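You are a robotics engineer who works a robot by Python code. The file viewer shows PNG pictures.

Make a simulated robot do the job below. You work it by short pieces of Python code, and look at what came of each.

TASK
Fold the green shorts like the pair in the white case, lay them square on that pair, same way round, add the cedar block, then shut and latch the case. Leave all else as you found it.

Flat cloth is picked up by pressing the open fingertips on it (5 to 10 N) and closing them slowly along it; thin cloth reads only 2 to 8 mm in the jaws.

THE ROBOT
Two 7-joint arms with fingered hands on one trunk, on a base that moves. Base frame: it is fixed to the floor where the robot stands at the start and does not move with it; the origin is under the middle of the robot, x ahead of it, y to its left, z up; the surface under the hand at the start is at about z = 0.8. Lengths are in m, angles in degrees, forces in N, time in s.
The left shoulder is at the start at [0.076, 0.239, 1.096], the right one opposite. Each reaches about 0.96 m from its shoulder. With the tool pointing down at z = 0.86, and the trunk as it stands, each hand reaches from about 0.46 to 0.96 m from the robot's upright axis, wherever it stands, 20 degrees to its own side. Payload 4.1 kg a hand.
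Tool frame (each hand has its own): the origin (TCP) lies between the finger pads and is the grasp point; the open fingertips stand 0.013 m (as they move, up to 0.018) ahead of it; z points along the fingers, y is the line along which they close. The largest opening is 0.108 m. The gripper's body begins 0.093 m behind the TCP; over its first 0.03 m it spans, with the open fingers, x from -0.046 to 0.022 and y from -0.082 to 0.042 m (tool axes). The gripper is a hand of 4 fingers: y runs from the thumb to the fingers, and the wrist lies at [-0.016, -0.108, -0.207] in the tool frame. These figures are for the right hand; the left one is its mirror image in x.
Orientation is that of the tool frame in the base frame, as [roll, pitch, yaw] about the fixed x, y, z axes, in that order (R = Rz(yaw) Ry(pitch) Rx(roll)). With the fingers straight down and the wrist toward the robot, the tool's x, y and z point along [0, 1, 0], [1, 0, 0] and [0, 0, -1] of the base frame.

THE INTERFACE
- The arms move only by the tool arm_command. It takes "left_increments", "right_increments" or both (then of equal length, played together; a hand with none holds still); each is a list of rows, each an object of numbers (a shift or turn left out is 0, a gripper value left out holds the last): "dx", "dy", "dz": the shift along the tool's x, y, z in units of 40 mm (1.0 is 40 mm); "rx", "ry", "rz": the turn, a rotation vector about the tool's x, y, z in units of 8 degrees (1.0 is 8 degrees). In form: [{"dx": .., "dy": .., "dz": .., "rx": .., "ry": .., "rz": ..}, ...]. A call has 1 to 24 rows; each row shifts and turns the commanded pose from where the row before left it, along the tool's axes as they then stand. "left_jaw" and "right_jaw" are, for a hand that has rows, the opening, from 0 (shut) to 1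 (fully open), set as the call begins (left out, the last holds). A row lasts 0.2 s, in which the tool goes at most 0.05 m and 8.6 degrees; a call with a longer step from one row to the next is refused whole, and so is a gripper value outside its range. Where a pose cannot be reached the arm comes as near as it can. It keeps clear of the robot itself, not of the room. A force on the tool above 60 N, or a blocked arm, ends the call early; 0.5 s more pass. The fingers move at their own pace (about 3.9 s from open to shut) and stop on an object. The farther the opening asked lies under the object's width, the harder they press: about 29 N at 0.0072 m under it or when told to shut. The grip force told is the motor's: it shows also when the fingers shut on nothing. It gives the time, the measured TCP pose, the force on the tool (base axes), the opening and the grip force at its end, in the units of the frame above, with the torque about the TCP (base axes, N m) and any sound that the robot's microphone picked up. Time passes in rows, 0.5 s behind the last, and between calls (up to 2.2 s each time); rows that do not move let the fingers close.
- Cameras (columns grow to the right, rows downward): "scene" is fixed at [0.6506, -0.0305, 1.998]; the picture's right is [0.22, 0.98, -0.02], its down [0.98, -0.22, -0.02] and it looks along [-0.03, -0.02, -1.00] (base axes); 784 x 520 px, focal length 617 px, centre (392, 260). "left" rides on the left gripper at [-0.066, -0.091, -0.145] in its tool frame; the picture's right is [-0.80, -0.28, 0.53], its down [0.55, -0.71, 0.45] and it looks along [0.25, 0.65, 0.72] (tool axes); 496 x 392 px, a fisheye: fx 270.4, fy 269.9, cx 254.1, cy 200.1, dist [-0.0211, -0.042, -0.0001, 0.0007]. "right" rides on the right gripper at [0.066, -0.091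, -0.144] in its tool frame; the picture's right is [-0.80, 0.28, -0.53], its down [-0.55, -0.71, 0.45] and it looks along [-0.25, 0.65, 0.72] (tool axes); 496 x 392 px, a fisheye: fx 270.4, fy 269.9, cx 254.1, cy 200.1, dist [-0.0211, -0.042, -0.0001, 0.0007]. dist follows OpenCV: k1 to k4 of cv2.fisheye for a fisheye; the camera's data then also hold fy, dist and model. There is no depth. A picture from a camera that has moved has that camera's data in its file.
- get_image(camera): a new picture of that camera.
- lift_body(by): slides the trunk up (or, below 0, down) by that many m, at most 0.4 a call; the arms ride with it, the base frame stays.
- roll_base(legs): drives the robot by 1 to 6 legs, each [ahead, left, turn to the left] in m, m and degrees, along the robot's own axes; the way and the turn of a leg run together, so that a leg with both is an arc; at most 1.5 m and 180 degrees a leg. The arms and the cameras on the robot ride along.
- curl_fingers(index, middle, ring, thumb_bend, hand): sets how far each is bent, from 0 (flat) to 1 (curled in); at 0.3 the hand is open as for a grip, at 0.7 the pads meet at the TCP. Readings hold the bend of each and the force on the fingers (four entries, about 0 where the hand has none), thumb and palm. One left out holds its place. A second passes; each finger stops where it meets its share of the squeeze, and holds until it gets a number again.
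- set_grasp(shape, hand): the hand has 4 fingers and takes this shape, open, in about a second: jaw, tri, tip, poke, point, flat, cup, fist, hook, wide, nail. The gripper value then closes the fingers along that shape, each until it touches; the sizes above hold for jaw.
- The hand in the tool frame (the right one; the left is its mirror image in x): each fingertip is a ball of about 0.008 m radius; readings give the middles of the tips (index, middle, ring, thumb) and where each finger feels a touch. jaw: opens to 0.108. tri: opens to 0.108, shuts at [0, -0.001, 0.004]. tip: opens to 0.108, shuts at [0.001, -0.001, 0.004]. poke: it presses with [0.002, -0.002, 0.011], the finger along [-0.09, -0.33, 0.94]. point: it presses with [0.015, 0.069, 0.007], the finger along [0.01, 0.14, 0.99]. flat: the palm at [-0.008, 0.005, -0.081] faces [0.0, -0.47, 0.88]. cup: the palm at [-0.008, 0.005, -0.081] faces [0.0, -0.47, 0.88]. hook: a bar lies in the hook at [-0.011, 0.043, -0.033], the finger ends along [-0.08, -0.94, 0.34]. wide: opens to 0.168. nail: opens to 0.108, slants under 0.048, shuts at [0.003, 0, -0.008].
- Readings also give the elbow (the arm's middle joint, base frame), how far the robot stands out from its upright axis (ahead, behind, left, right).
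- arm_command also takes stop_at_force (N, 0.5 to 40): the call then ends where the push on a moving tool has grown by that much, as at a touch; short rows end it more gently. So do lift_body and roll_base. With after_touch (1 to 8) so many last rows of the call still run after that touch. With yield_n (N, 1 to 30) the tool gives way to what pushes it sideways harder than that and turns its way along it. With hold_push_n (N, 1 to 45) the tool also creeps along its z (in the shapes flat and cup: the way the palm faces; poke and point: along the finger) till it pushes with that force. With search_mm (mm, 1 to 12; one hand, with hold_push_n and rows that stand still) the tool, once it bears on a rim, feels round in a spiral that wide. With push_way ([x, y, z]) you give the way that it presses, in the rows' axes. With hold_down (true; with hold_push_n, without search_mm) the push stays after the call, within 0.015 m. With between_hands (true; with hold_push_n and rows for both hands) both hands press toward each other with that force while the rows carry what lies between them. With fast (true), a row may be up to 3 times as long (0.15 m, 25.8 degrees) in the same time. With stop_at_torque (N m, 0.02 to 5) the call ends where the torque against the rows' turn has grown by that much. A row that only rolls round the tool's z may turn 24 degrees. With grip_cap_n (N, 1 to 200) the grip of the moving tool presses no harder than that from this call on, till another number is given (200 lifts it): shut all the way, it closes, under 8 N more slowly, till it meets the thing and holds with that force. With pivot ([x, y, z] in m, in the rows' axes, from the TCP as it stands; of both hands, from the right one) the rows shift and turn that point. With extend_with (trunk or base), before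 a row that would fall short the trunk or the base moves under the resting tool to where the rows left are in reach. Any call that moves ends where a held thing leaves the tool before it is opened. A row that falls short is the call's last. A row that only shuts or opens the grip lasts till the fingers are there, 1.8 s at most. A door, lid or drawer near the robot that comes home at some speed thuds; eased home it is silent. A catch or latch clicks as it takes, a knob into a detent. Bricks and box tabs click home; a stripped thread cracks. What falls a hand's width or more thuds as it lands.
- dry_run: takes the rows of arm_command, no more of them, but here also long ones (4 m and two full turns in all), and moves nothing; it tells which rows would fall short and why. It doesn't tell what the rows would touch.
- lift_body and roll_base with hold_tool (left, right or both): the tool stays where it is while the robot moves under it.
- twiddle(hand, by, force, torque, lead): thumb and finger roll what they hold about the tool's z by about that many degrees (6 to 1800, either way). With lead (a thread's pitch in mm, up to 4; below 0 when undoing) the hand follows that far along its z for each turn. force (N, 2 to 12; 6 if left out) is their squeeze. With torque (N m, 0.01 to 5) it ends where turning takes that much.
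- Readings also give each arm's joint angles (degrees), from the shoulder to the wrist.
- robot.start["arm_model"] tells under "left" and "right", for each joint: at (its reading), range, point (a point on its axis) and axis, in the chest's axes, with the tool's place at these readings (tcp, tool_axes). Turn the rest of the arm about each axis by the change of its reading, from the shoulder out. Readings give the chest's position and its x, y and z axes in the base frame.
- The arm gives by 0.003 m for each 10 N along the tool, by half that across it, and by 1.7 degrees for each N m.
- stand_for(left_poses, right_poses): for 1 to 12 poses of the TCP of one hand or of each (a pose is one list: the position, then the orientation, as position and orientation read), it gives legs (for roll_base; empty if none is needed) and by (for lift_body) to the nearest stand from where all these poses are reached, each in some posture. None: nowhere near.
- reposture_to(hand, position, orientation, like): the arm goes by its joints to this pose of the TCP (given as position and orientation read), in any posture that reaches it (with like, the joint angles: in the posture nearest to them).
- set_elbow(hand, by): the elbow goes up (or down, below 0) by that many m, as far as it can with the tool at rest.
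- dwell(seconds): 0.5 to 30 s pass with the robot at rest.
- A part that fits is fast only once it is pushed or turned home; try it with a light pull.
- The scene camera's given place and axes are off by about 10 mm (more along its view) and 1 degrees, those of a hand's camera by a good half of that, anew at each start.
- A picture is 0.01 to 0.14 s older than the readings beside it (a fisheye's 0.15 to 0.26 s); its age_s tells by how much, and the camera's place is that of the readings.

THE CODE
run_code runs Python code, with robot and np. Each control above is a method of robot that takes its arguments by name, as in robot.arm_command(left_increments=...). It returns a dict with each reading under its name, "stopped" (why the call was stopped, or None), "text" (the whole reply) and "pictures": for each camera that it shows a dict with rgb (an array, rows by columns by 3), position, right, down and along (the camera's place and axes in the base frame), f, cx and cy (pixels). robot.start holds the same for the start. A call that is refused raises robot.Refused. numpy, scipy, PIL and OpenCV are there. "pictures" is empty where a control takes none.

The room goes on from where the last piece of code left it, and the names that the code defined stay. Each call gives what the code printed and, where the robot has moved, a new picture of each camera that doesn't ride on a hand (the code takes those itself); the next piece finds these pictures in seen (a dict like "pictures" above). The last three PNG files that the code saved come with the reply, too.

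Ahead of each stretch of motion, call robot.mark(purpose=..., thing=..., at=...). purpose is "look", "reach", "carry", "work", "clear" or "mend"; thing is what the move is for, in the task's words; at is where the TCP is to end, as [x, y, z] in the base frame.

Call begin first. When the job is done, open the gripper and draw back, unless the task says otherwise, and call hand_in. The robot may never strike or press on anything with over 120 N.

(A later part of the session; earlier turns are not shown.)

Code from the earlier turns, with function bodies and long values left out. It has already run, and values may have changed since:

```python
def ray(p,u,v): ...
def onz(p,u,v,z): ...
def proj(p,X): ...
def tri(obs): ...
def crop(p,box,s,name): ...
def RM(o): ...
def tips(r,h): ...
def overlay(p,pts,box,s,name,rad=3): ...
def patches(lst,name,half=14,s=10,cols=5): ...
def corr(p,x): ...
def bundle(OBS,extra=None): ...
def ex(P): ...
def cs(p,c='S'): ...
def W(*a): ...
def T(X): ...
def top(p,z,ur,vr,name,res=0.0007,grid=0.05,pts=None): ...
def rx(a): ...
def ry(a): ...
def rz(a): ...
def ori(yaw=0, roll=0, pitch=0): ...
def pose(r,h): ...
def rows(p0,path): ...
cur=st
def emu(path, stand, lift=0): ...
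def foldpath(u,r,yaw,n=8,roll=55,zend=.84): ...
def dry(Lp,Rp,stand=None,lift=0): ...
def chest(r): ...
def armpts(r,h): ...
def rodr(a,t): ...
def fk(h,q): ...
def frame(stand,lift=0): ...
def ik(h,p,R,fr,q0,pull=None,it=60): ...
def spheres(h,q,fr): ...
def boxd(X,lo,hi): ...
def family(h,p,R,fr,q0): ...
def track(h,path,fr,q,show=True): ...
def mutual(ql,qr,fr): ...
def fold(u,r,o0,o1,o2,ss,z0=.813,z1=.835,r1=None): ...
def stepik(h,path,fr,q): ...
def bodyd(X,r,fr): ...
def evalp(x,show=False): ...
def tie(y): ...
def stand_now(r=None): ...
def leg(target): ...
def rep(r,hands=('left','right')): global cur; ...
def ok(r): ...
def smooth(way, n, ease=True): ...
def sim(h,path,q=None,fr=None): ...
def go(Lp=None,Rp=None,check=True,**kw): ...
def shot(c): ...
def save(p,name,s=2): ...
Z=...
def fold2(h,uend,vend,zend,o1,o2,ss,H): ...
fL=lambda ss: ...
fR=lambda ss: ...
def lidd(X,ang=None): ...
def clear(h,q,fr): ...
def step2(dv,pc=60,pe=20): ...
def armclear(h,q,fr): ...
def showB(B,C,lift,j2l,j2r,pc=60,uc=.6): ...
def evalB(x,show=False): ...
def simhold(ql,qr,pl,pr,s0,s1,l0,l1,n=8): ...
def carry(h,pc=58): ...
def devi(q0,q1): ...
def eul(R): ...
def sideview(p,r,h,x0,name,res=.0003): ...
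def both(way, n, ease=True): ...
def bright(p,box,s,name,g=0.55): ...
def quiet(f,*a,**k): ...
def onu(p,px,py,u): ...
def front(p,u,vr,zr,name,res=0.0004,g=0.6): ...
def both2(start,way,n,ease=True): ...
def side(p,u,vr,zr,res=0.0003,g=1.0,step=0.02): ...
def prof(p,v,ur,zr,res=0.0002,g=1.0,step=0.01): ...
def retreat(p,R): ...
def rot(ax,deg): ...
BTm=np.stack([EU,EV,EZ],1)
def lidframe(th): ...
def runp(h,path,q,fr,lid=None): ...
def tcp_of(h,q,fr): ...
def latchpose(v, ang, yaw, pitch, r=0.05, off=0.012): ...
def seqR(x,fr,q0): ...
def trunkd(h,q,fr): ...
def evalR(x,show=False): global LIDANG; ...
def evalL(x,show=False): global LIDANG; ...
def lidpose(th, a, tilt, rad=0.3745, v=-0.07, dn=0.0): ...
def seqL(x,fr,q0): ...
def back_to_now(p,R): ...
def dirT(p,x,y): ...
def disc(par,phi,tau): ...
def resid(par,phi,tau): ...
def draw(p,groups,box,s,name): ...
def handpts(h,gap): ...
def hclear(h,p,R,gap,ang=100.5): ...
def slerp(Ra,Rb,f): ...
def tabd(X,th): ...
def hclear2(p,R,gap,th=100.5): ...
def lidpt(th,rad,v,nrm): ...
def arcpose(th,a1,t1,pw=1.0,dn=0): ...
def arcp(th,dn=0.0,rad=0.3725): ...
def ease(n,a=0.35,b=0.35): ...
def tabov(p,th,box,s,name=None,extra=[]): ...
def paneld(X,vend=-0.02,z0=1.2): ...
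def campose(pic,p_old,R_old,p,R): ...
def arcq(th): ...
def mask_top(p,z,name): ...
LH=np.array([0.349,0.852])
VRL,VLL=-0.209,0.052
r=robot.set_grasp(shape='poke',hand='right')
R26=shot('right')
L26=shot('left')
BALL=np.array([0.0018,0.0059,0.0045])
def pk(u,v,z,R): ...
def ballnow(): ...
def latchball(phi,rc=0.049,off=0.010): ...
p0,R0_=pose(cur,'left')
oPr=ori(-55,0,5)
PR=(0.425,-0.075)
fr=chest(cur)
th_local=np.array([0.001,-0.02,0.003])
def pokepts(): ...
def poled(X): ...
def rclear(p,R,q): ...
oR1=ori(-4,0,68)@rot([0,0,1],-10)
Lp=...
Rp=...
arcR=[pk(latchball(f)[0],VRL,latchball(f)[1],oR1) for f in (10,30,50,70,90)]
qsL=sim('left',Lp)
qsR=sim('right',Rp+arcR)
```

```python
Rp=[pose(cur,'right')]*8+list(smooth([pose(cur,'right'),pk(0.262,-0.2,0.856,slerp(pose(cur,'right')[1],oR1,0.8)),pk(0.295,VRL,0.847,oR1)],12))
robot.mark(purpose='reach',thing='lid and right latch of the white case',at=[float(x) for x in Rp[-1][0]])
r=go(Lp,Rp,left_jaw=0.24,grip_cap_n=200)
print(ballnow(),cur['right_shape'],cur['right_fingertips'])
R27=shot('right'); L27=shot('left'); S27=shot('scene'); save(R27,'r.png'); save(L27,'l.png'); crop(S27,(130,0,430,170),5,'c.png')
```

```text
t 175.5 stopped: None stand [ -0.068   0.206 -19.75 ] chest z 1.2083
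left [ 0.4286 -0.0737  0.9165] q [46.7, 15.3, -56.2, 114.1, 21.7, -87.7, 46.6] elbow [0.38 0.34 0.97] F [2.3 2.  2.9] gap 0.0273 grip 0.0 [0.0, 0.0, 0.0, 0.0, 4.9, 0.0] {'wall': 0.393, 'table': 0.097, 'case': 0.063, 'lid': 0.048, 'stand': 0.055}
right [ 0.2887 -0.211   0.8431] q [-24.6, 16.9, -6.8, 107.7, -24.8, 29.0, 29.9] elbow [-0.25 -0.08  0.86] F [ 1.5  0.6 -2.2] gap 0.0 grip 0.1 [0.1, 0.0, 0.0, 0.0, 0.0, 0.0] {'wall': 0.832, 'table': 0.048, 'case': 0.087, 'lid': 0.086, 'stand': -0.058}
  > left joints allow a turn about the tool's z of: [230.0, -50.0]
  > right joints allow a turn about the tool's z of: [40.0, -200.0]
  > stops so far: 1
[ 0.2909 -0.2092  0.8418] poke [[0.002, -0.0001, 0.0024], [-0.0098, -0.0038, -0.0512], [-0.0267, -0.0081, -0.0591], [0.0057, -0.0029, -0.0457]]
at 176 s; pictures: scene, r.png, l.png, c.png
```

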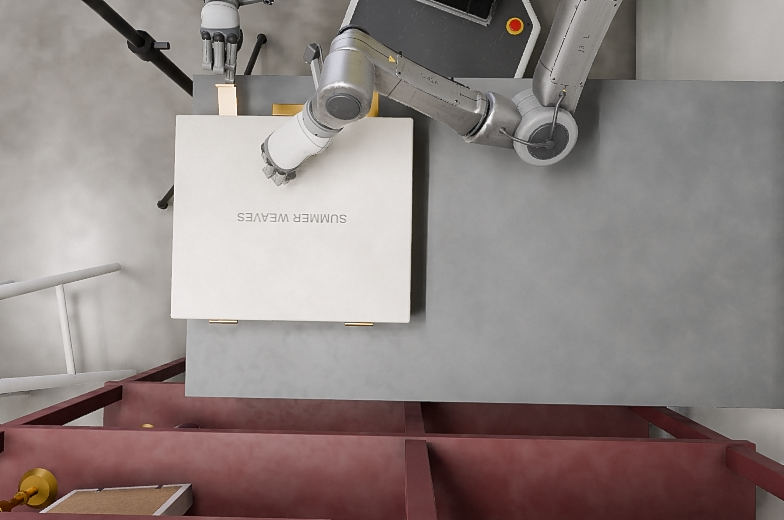

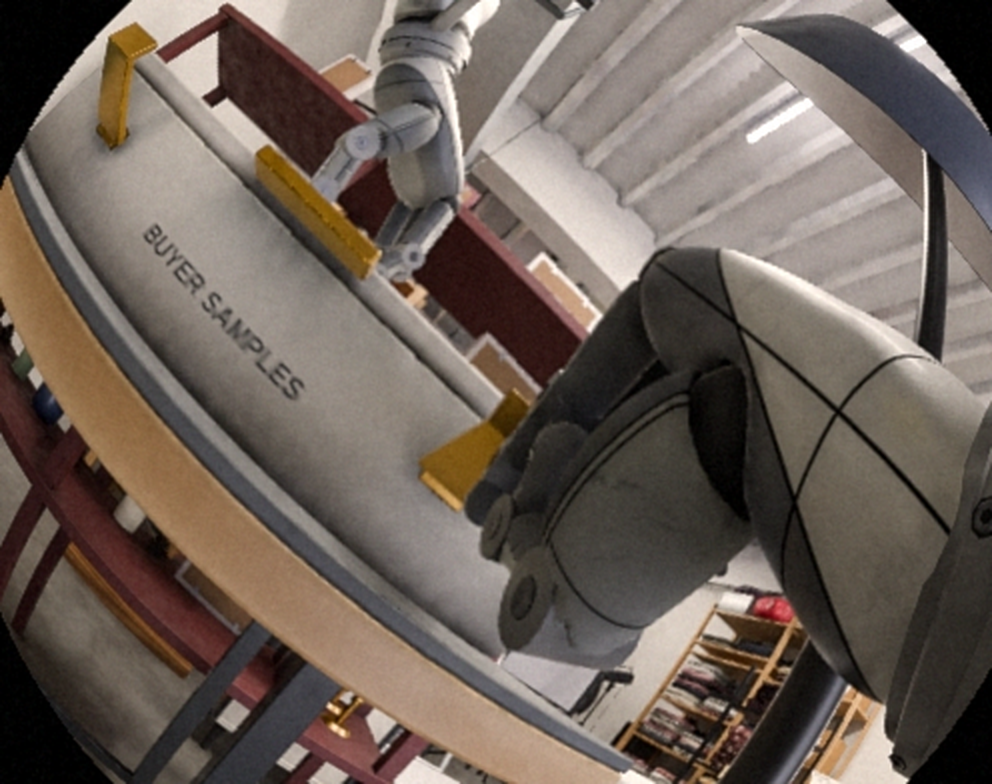

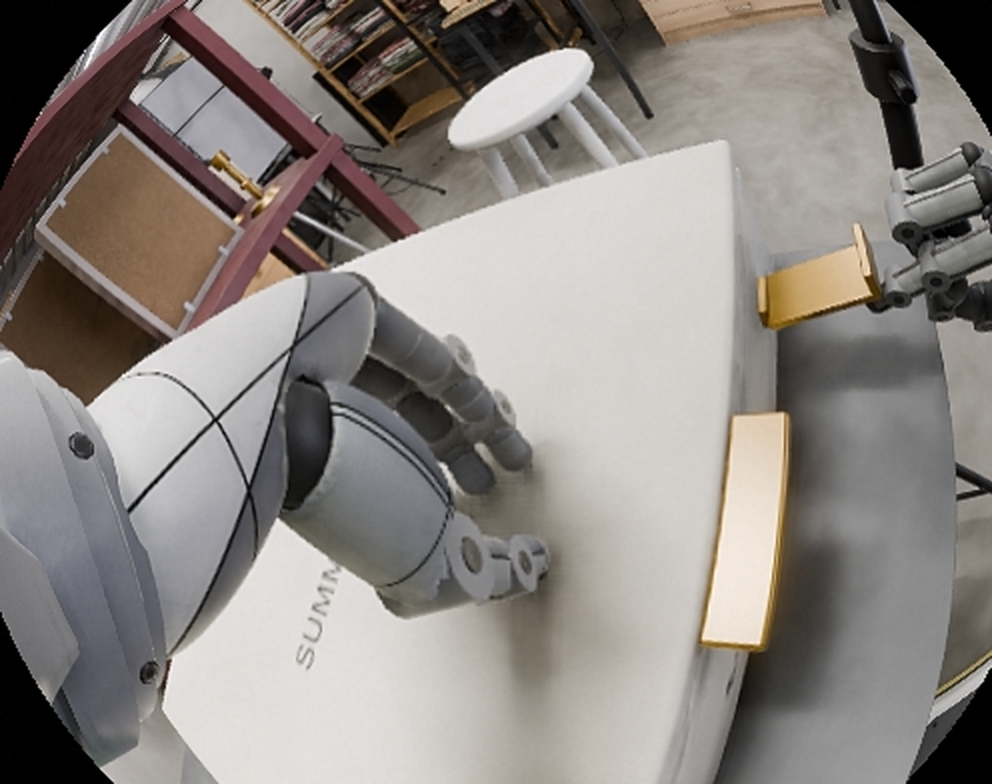

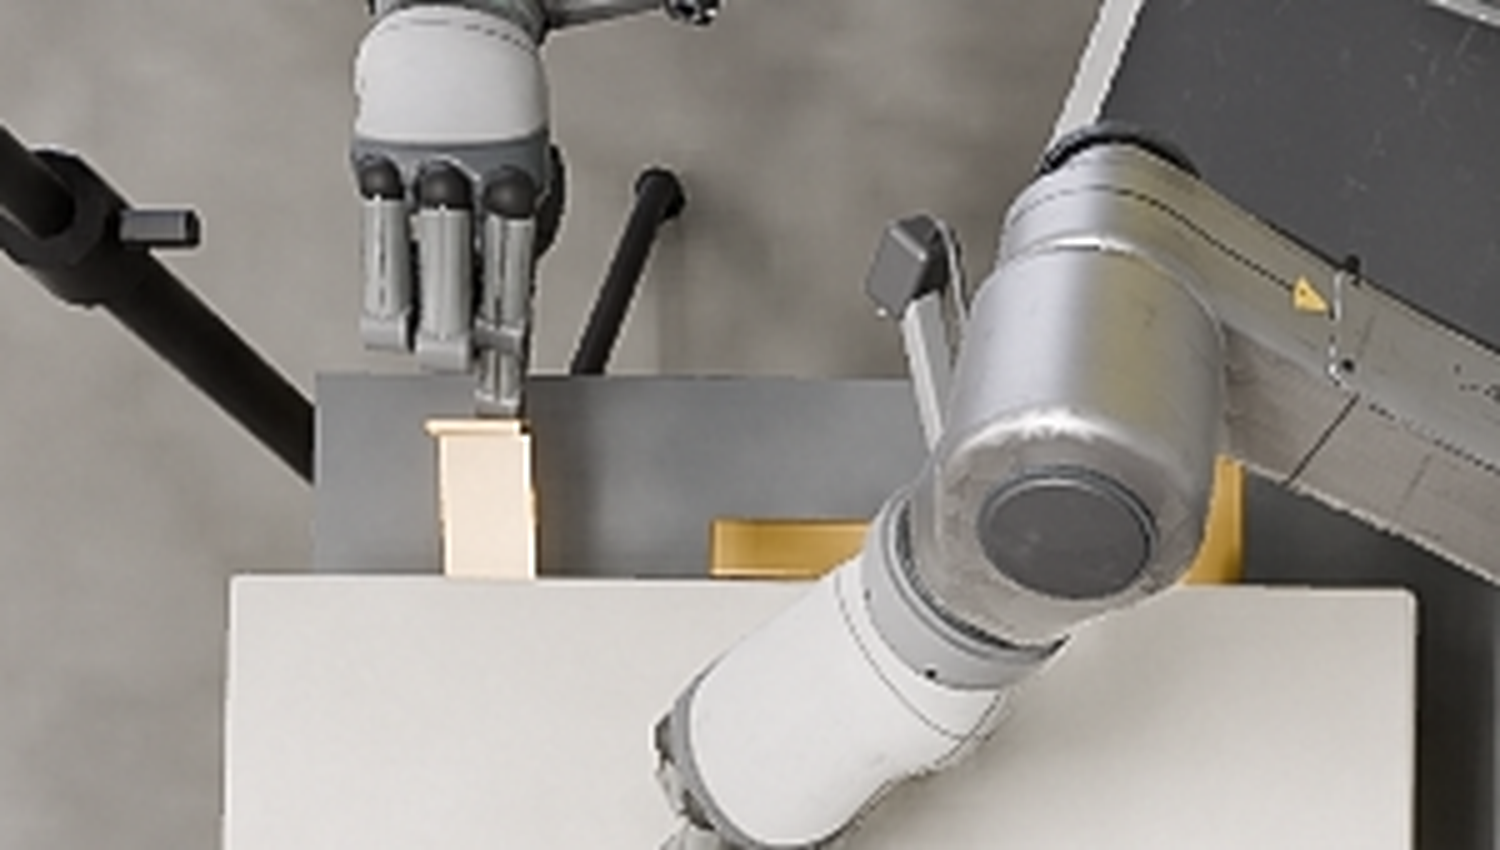

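```python
BALL=np.array(cur['right_fingertips'][0])
robot.mark(purpose='work',thing='lid of the white case',at=[float(x) for x in pose(cur,'left')[0]])
r=robot.arm_command(left_increments=Z(5),hold_push_n=20,hold_down=True); rep(r)
Rp=[pk(0.296,VRL,0.846,oR1)]+[pk(latchball(f)[0],VRL,latchball(f)[1],oR1) for f in (14,24,35,46,56,65,71)]
robot.mark(purpose='work',thing='right latch of the white case',at=[float(x) for x in pk(latchball(90)[0],VRL,latchball(90)[1],oR1)[0]])
r=go(None,Rp)
print(ballnow())
R28=shot('right'); L28=shot('left'); S28=shot('scene'); save(R28,'r.png'); draw(L28,[],(330,50,496,200),6,'l.png'); crop(S28,(130,0,430,170),5,'c.png')
```

```text
t 176.7 stopped: None stand [ -0.068   0.206 -19.75 ] chest z 1.2083
left [ 0.4287 -0.0739  0.9167] q [46.9, 15.1, -55.9, 113.5, 22.5, -87.7, 46.3] elbow [0.38 0.34 0.97] F [ 1.2  3.7 19.6] gap 0.0259 grip 0.0 [0.1, 0.0, 0.0, 0.1, 22.4, 0.1] {'wall': 0.392, 'table': 0.099, 'case': 0.063, 'lid': 0.048, 'stand': 0.054}
right [ 0.2888 -0.2103  0.8434] q [-24.4, 16.9, -6.9, 107.6, -24.8, 28.9, 29.9] elbow [-0.24 -0.08  0.86] F [ 1.3  0.2 -2.1] gap 0.0 grip 0.1 [0.0, 0.0, 0.0, 0.0, 0.0, 0.0] {'wall': 0.831, 'table': 0.049, 'case': 0.087, 'lid': 0.086, 'stand': -0.058}
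  > left joints allow a turn about the tool's z of: [230.0, -50.0]
  > stops so far: 1
t 179.4 stopped: None stand [ -0.068   0.206 -19.75 ] chest z 1.2083
left [ 0.4289 -0.0743  0.9166] q [47.0, 15.1, -56.0, 113.5, 22.5, -87.7, 46.3] elbow [0.38 0.34 0.97] F [ 2.7  2.2 19.9] gap 0.0269 grip 0.0 [0.1, 0.0, 0.0, 0.0, 22.7, 0.0] {'wall': 0.392, 'table': 0.099, 'case': 0.063, 'lid': 0.048, 'stand': 0.053}
right [ 0.3218 -0.2117  0.8973] q [-20.3, 19.3, -8.2, 114.0, -25.8, 18.8, 34.2] elbow [-0.22 -0.11  0.86] F [-0.1  0.8 -2.7] gap 0.0 grip 0.0 [0.9, 0.1, 0.0, 0.1, 0.0, 0.0] {'wall': 0.832, 'table': 0.081, 'case': 0.067, 'lid': 0.059, 'stand': -0.058}
  > right joints allow a turn about the tool's z of: [40.0, -220.0]
  > stops so far: 1
[ 0.3253 -0.2092  0.8975]
at 180 s; pictures: scene, r.png, l.png, c.png
```

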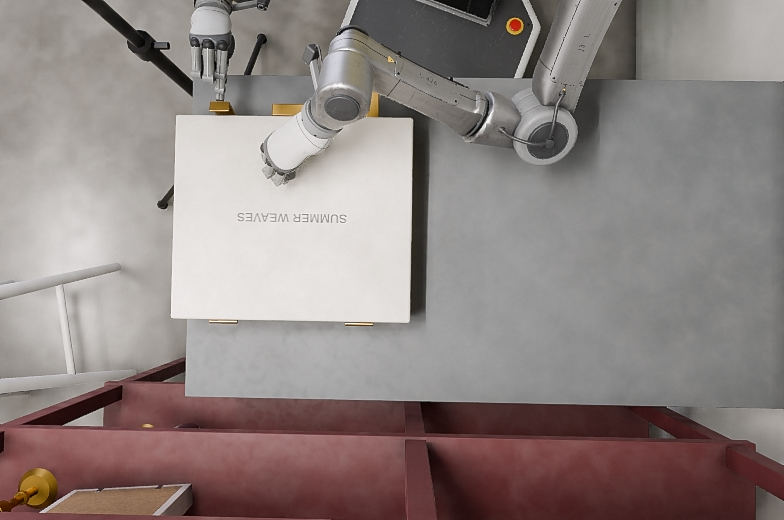

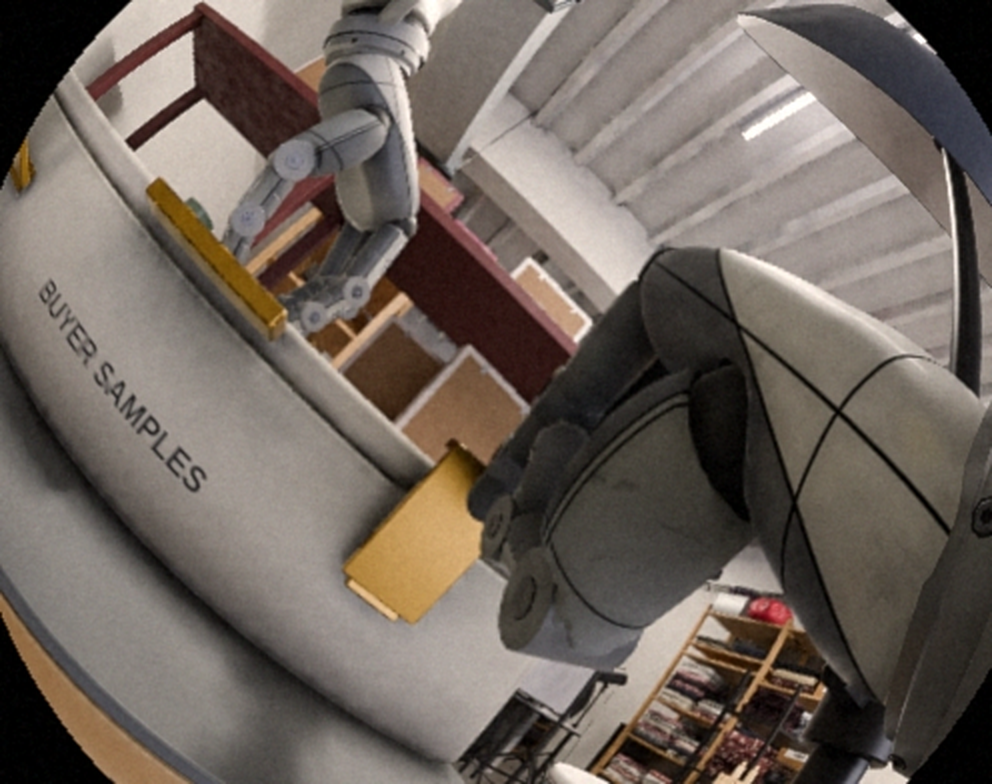

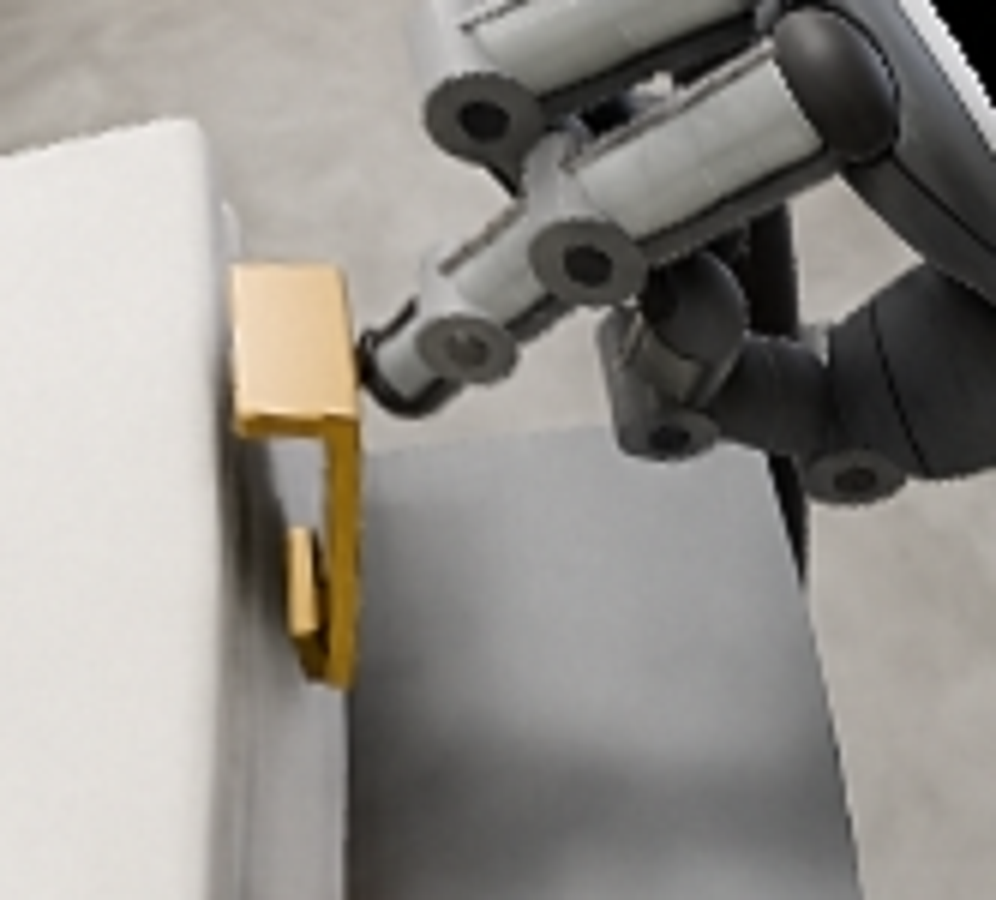

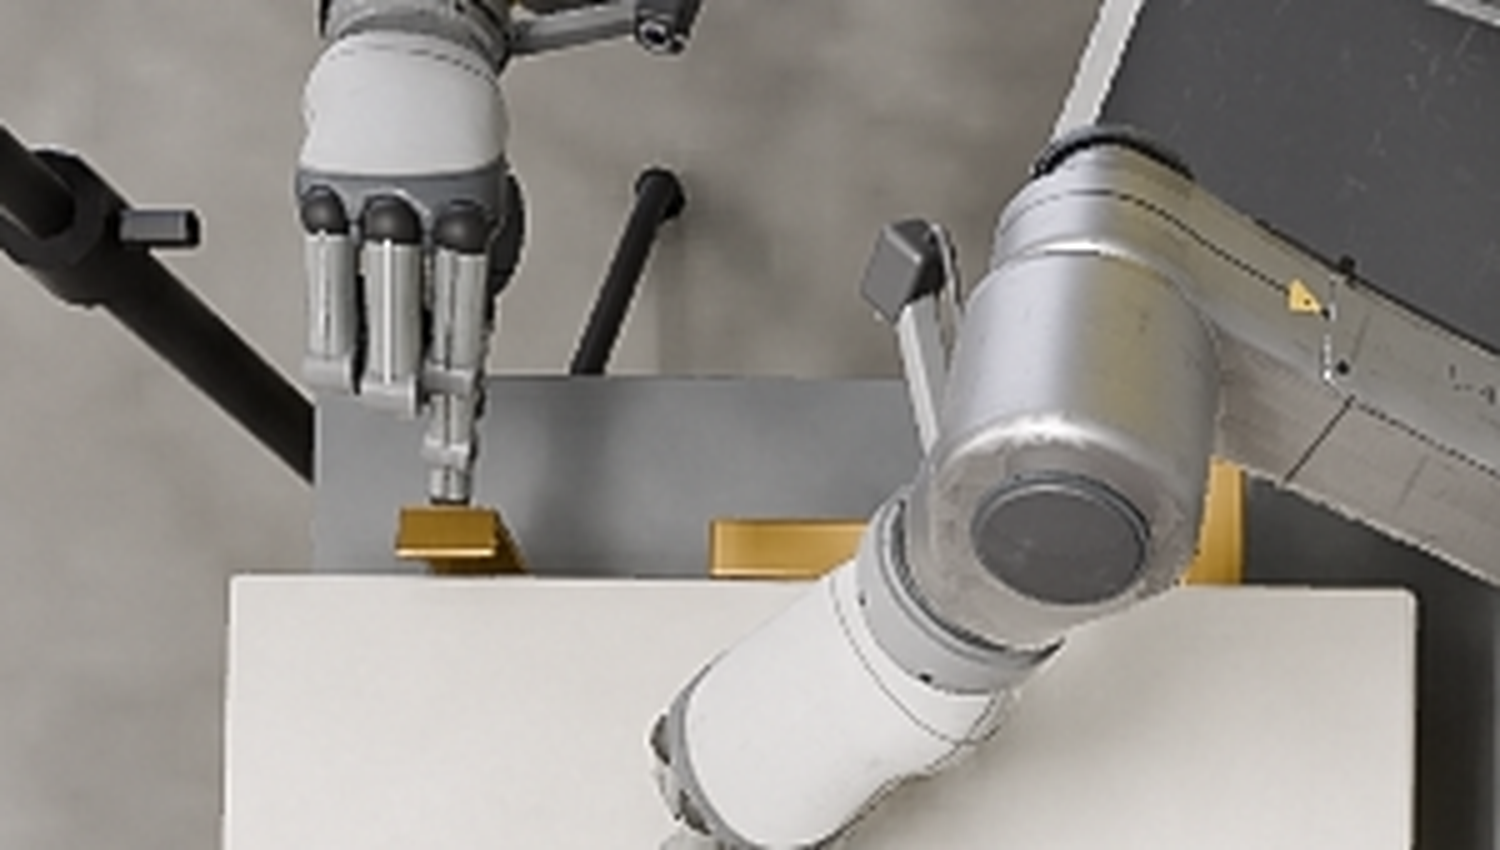

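```python
p0,R0_=pose(cur,'right')
Rp=[(p0+W(d,0,min(d,0.012)*0.12),R0_) for d in (0.004,0.008,0.011,0.014,0.017,0.020,0.023)]
r=go(None,Rp,stop_at_force=20)
print(ballnow()); print([l for l in cur['text'].split('\n') if 'sound' in l.lower() or 'click' in l.lower()])
R29=shot('right'); L29=shot('left'); S29=shot('scene'); save(R29,'r.png'); draw(L29,[],(330,50,496,200),6,'l.png'); crop(S29,(130,0,430,170),5,'c.png')
```

```text
t 181.5 stopped: None stand [ -0.068   0.206 -19.75 ] chest z 1.2084
left [ 0.4284 -0.0737  0.916 ] q [46.8, 15.2, -56.0, 113.3, 22.3, -87.3, 46.1] elbow [0.38 0.34 0.97] F [ 6.1  2.4 20.8] gap 0.0287 grip 0.0 [0.1, 0.1, 0.0, 0.0, 24.4, 0.0] {'wall': 0.392, 'table': 0.099, 'case': 0.063, 'lid': 0.047, 'stand': 0.054}
right [ 0.3387 -0.2123  0.9007] q [-17.6, 19.2, -9.0, 112.8, -25.8, 17.1, 34.3] elbow [-0.21 -0.12  0.86] F [-14.5  -1.3   1.2] gap 0.0 grip 0.1 [14.7, 0.1, 0.0, 0.0, 0.1, 0.0] {'wall': 0.832, 'table': 0.079, 'case': 0.053, 'lid': 0.044, 'stand': -0.057}
  > right joints allow a turn about the tool's z of: [40.0, -220.0]
  > heard: click
  > stops so far: 1
[ 0.3383 -0.2101  0.8953]
['heard: click']
at 182 s; pictures: scene, r.png, l.png, c.png
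```

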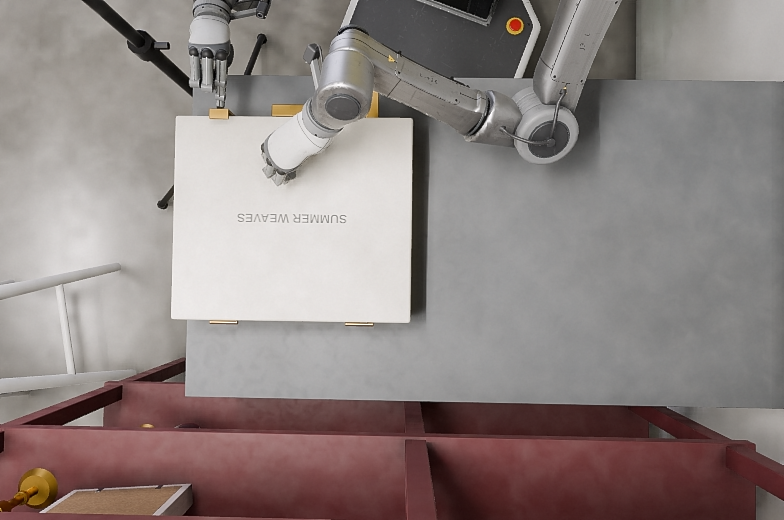

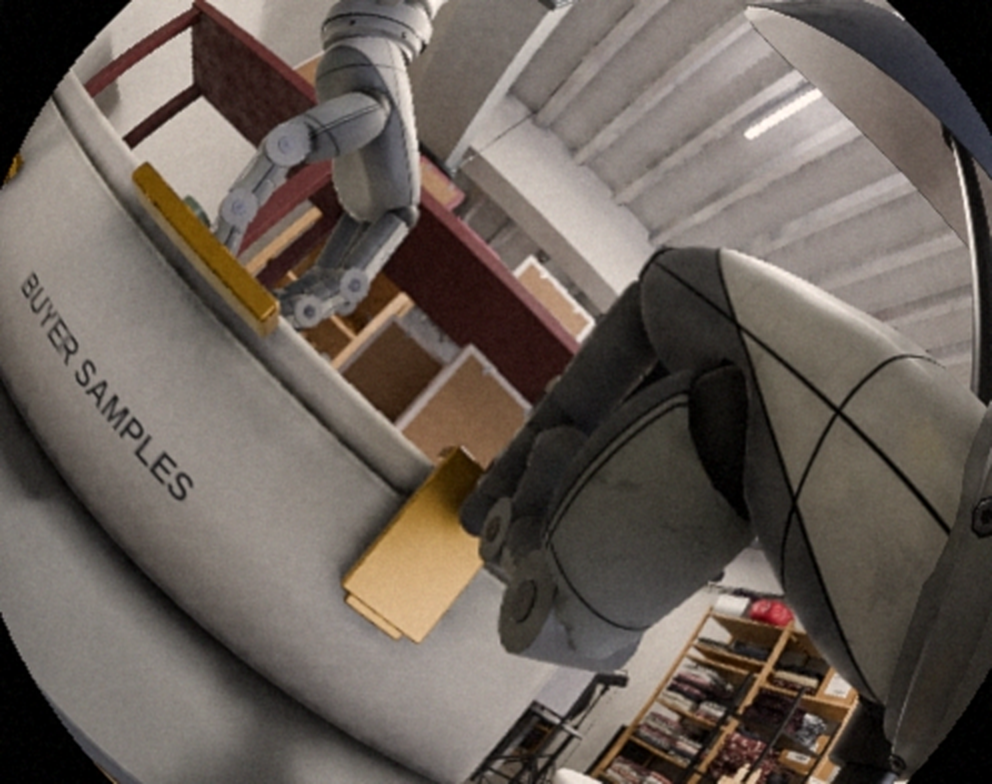

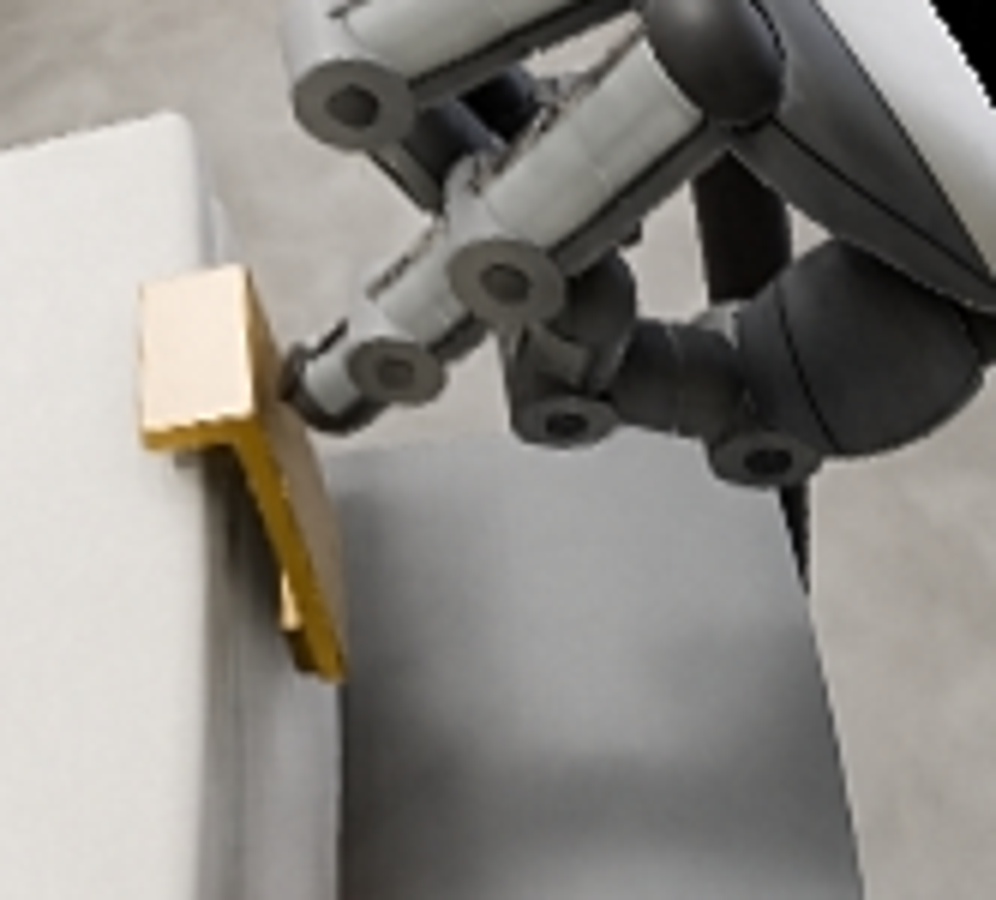

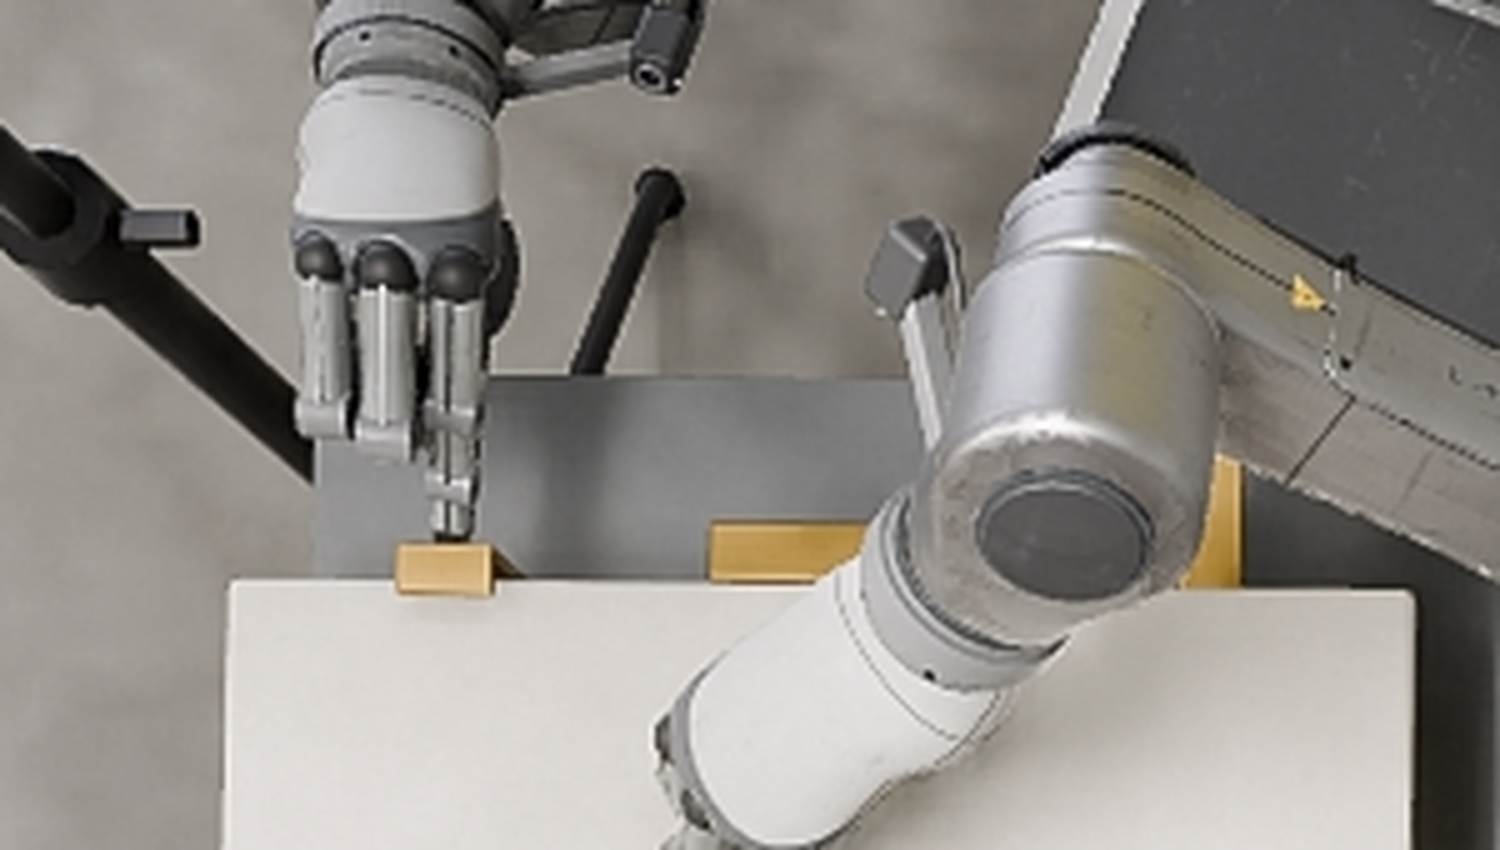

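```python
oR2=ori(20,0,68)@rot([0,0,1],-5)
pn,Rn=pose(cur,'right')
start=(pn+W(0.0045,0,-0.001),oR1)   # where the arm was told to be
def pathto2(start):
    return list(smooth([start,pk(0.305,VRL+0.012,0.892,oR1),pk(0.272,-0.10,0.868,slerp(oR1,oR2,0.45)),pk(0.262,0.015,0.85,slerp(oR1,oR2,0.9)),pk(0.272,VLL-0.004,0.845,oR2),pk(0.296,VLL,0.845,oR2)],16))
Rp=pathto2((pn,Rn))
arc2=[pk(latchball(f)[0],VLL,latchball(f)[1],oR2) for f in (14,24,35,46,56,65,71,90)]
qs=sim('right',Rp+arc2); qL=np.array(cur['left_joint angles'])
for (p,R),q in zip(Rp+arc2,qs):
    X=(p+pokepts()@R.T)@BTm; b=T(p+R@BALL)
    LB_=((0.288,0.034,0.85),(0.35,0.07,0.882))
    print(np.round(b,3),np.round(q),rclear(p,R,q),'mut',mutual(qL,q,fr),'latch %.3f %.3f'%(boxd(X,*LB_).min(),boxd(b[None,:],*LB_)[0]-0.01))
print(dry(None,Rp+arc2))
```

```text
sim right end q [-17.  16. -36. 117. -37.  14.  37.] elbow [-0.2  -0.08  0.84] err 0.0002 {'wall': 0.787, 'table': 0.041, 'case': -0.0, 'lid': 0.035, 'stand': -0.058}
[ 0.329 -0.208  0.897] [-19.  19.  -9. 113. -26.  18.  34.] pole 0.038/0.062 table 0.062 case 0.038 trunk 0.121 mut 0.156 latch 0.222 0.233
[ 0.314 -0.204  0.895] [-21.  19.  -9. 114. -26.  19.  34.] pole 0.044/0.069 table 0.061 case 0.051 trunk 0.119 mut 0.165 latch 0.218 0.228
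[ 0.304 -0.195  0.891] [-23.  19.  -9. 115. -26.  20.  33.] pole 0.052/0.079 table 0.061 case 0.060 trunk 0.116 mut 0.166 latch 0.210 0.220
[ 0.297 -0.181  0.887] [-24.  19. -10. 116. -27.  21.  33.] pole 0.064/0.091 table 0.058 case 0.066 trunk 0.117 mut 0.162 latch 0.197 0.205
[ 0.289 -0.16   0.882] [-26.  19. -12. 116. -27.  23.  33.] pole 0.082/0.108 table 0.053 case 0.072 trunk 0.116 mut 0.156 latch 0.181 0.184
[ 0.281 -0.136  0.876] [-27.  19. -14. 116. -28.  24.  33.] pole 0.103/0.129 table 0.048 case 0.078 trunk 0.107 mut 0.149 latch 0.161 0.160
[ 0.274 -0.11   0.87 ] [-29.  19. -17. 116. -28.  26.  32.] pole 0.127/0.151 table 0.045 case 0.083 trunk 0.092 mut 0.144 latch 0.142 0.135
[ 0.269 -0.085  0.865] [-30.  19. -19. 117. -29.  27.  32.] pole 0.149/0.172 table 0.044 case 0.085 trunk 0.079 mut 0.14 latch 0.125 0.110
[ 0.265 -0.059  0.861] [-30.  18. -22. 117. -30.  28.  31.] pole 0.170/0.193 table 0.042 case 0.086 trunk 0.064 mut 0.137 latch 0.104 0.085
[ 0.263 -0.033  0.857] [-31.  18. -24. 116. -31.  28.  31.] pole 0.192/0.214 table 0.039 case 0.087 trunk 0.046 mut 0.136 latch 0.082 0.062
[ 0.262 -0.009  0.854] [-31.  17. -27. 116. -32.  28.  30.] pole 0.211/0.228 table 0.036 case 0.086 trunk 0.031 mut 0.137 latch 0.064 0.040
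[0.262 0.013 0.85 ] [-30.  17. -29. 115. -33.  29.  30.] pole 0.228/0.238 table 0.033 case 0.084 trunk 0.017 mut 0.139 latch 0.051 0.024
[0.264 0.035 0.847] [-30.  16. -31. 114. -34.  28.  29.] pole 0.245/0.251 table 0.028 case 0.081 trunk 0.003 mut 0.143 latch 0.041 0.014
[0.272 0.048 0.845] [-29.  15. -33. 113. -35.  28.  30.] pole 0.251/0.254 table 0.022 case 0.072 trunk -0.003 mut 0.143 latch 0.029 0.007
[0.284 0.05  0.845] [-27.  15. -33. 113. -35.  27.  30.] pole 0.249/0.250 table 0.019 case 0.060 trunk -0.008 mut 0.137 latch 0.017 -0.003
[0.296 0.052 0.845] [-25.  14. -33. 112. -35.  26.  30.] pole 0.247/0.246 table 0.017 case 0.048 trunk -0.010 mut 0.131 latch 0.008 -0.005
[0.299 0.052 0.854] [-25.  14. -34. 113. -35.  24.  31.] pole 0.244/0.245 table 0.026 case 0.046 trunk -0.009 mut 0.122 latch 0.006 -0.010
[0.3   0.052 0.863] [-25.  15. -34. 114. -36.  23.  32.] pole 0.243/0.244 table 0.034 case 0.047 trunk -0.007 mut 0.115 latch 0.005 -0.010
[0.303 0.052 0.872] [-24.  15. -34. 116. -36.  21.  33.] pole 0.241/0.243 table 0.042 case 0.045 trunk -0.005 mut 0.106 latch 0.009 -0.010
[0.308 0.052 0.88 ] [-23.  16. -35. 117. -37.  19.  34.] pole 0.240/0.241 table 0.049 case 0.040 trunk -0.002 mut 0.097 latch 0.017 -0.010
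[0.313 0.052 0.887] [-22.  16. -35. 117. -37.  18.  35.] pole 0.238/0.239 table 0.054 case 0.035 trunk 0.001 mut 0.089 latch 0.013 -0.005
[0.319 0.052 0.892] [-21.  16. -35. 118. -37.  17.  35.] pole 0.237/0.237 table 0.058 case 0.031 trunk 0.006 mut 0.082 latch 0.011 0.000
[0.324 0.052 0.895] [-20.  16. -36. 118. -37.  16.  36.] pole 0.236/0.235 table 0.061 case 0.029 trunk 0.009 mut 0.078 latch 0.007 0.003
[0.339 0.052 0.901] [-17.  16. -36. 117. -37.  14.  37.] pole 0.234/0.230 table 0.067 case 0.023 trunk 0.011 mut 0.068 latch 0.000 0.009
{'every': ''}
at 182 s; pictures: scene
```

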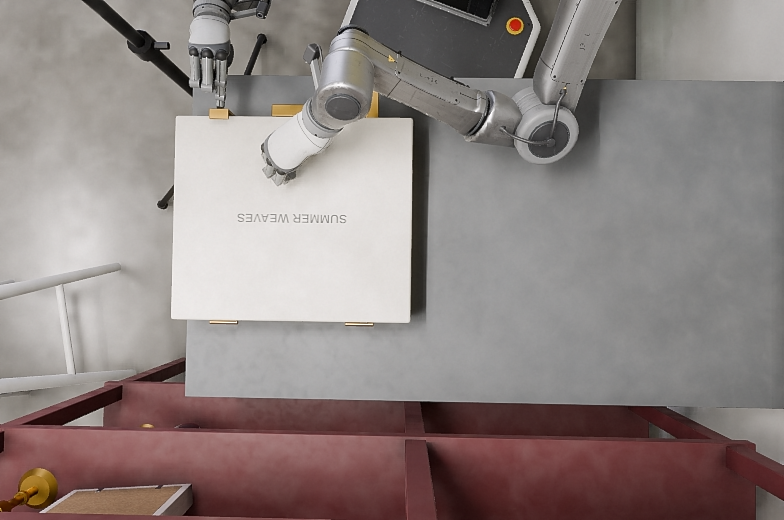

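```python
oR2=ori(27,0,68)@rot([0,0,1],-13)
Rp=pathto2((pn,Rn))
arc2=[pk(latchball(f)[0],VLL,latchball(f)[1],oR2) for f in (14,24,35,46,56,65,71,90)]
qs=sim('right',Rp+arc2)
for (p,R),q in list(zip(Rp+arc2,qs))[1::2]:
    X=(p+pokepts()@R.T)@BTm
    print(np.round(T(p+R@BALL),3),np.round(q),rclear(p,R,q),'mut',mutual(qL,q,fr),'tab %.3f'%tabd(X,0).min(),np.round(spheres('right',q,fr)[0][4],2))
```

```text
sim right end q [-10.  25. -37. 115. -38.  20.  41.] elbow [-0.18 -0.15  0.85] err 0.0002 {'wall': 0.804, 'table': 0.036, 'case': -0.002, 'lid': 0.032, 'stand': -0.058}
[ 0.314 -0.204  0.895] [-21.  19.  -9. 114. -26.  19.  34.] pole 0.044/0.069 table 0.061 case 0.051 trunk 0.119 mut 0.165 tab 0.093 [-0.23 -0.11  0.86]
[ 0.297 -0.181  0.887] [-24.  20. -10. 115. -26.  22.  33.] pole 0.063/0.089 table 0.058 case 0.066 trunk 0.121 mut 0.162 tab 0.081 [-0.25 -0.1   0.87]
[ 0.281 -0.136  0.876] [-26.  22. -14. 115. -28.  27.  33.] pole 0.099/0.124 table 0.048 case 0.076 trunk 0.122 mut 0.15 tab 0.068 [-0.27 -0.11  0.87]
[ 0.269 -0.085  0.865] [-27.  23. -19. 115. -29.  30.  32.] pole 0.137/0.163 table 0.043 case 0.084 trunk 0.102 mut 0.14 tab 0.067 [-0.28 -0.11  0.88]
[ 0.263 -0.033  0.857] [-27.  24. -25. 115. -32.  32.  32.] pole 0.173/0.187 table 0.038 case 0.085 trunk 0.074 mut 0.135 tab 0.068 [-0.27 -0.11  0.88]
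[0.262 0.013 0.85 ] [-25.  25. -30. 113. -34.  33.  32.] pole 0.199/0.200 table 0.031 case 0.082 trunk 0.059 mut 0.136 tab 0.067 [-0.26 -0.12  0.88]
[0.272 0.048 0.845] [-22.  24. -34. 112. -36.  32.  32.] pole 0.217/0.210 table 0.022 case 0.070 trunk 0.043 mut 0.138 tab 0.072 [-0.25 -0.12  0.87]
[0.296 0.052 0.845] [-18.  22. -35. 110. -36.  30.  33.] pole 0.215/0.203 table 0.016 case 0.045 trunk 0.043 mut 0.129 tab 0.060 [-0.22 -0.12  0.86]
[0.3   0.052 0.863] [-17.  23. -35. 113. -37.  27.  35.] pole 0.212/0.201 table 0.033 case 0.042 trunk 0.047 mut 0.112 tab 0.054 [-0.22 -0.13  0.86]
[0.308 0.052 0.88 ] [-16.  24. -36. 115. -38.  24.  37.] pole 0.210/0.198 table 0.047 case 0.035 trunk 0.053 mut 0.093 tab 0.049 [-0.21 -0.14  0.86]
[0.319 0.052 0.892] [-14.  25. -37. 116. -38.  22.  39.] pole 0.208/0.194 table 0.057 case 0.028 trunk 0.060 mut 0.079 tab 0.042 [-0.2  -0.15  0.86]
[0.339 0.052 0.901] [-10.  25. -37. 115. -38.  20.  41.] pole 0.207/0.188 table 0.066 case 0.025 trunk 0.069 mut 0.066 tab 0.030 [-0.17 -0.16  0.85]
at 182 s; pictures: none, as the robot has not moved
```

```python
cmd=(p0+W(0.023,0,0.00144),R0_)
Rp=pathto2(cmd)
rw=rows(cmd,Rp)
print(robot.dry_run(right_increments=rw)['text'][:200])
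robot.mark(purpose='reach',thing='left latch of the white case',at=[float(x) for x in Rp[-1][0]])
r=robot.arm_command(right_increments=rw); rep(r)
print(ballnow(),cur['right_fingertips'][0])
R30=shot('right'); L30=shot('left'); S30=shot('scene'); save(R30,'r.png'); save(L30,'l.png'); crop(S30,(130,0,430,170),5,'c.png')
```

```text
every row is in reach
right fingertips at the last pose, as now bent (base frame): [[0.296, -0.014, 0.84], [0.254, -0.038, 0.863], [0.251, -0.057, 0.866], [0.255, -0.022, 0.858]]
t 185.3 stopped: None stand [ -0.068   0.206 -19.75 ] chest z 1.2077
left [ 0.429  -0.0746  0.9166] q [47.0, 15.1, -55.9, 113.5, 22.4, -87.7, 46.4] elbow [0.38 0.34 0.97] F [ 2.4  0.4 18.9] gap 0.027 grip 0.0 [0.1, 0.0, 0.1, 0.1, 22.8, 0.0] {'wall': 0.392, 'table': 0.098, 'case': 0.064, 'lid': 0.048, 'stand': 0.053}
right [0.2937 0.0496 0.8462] q [-19.2, 22.6, -34.8, 110.6, -36.4, 30.7, 33.0] elbow [-0.22 -0.12  0.86] F [-1.2  1.1 -1. ] gap 0.0 grip 0.0 [0.0, 0.0, 0.1, 0.1, 0.0, 0.0] {'wall': 0.804, 'table': 0.039, 'case': 0.002, 'lid': 0.069, 'stand': -0.057}
  > right joints allow a turn about the tool's z of: [60.0, -190.0]
  > stops so far: 1
[0.2949 0.0531 0.8442] [0.0027, -0.0003, 0.0032]
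at 185 s; pictures: scene, r.png, l.png, c.png
```

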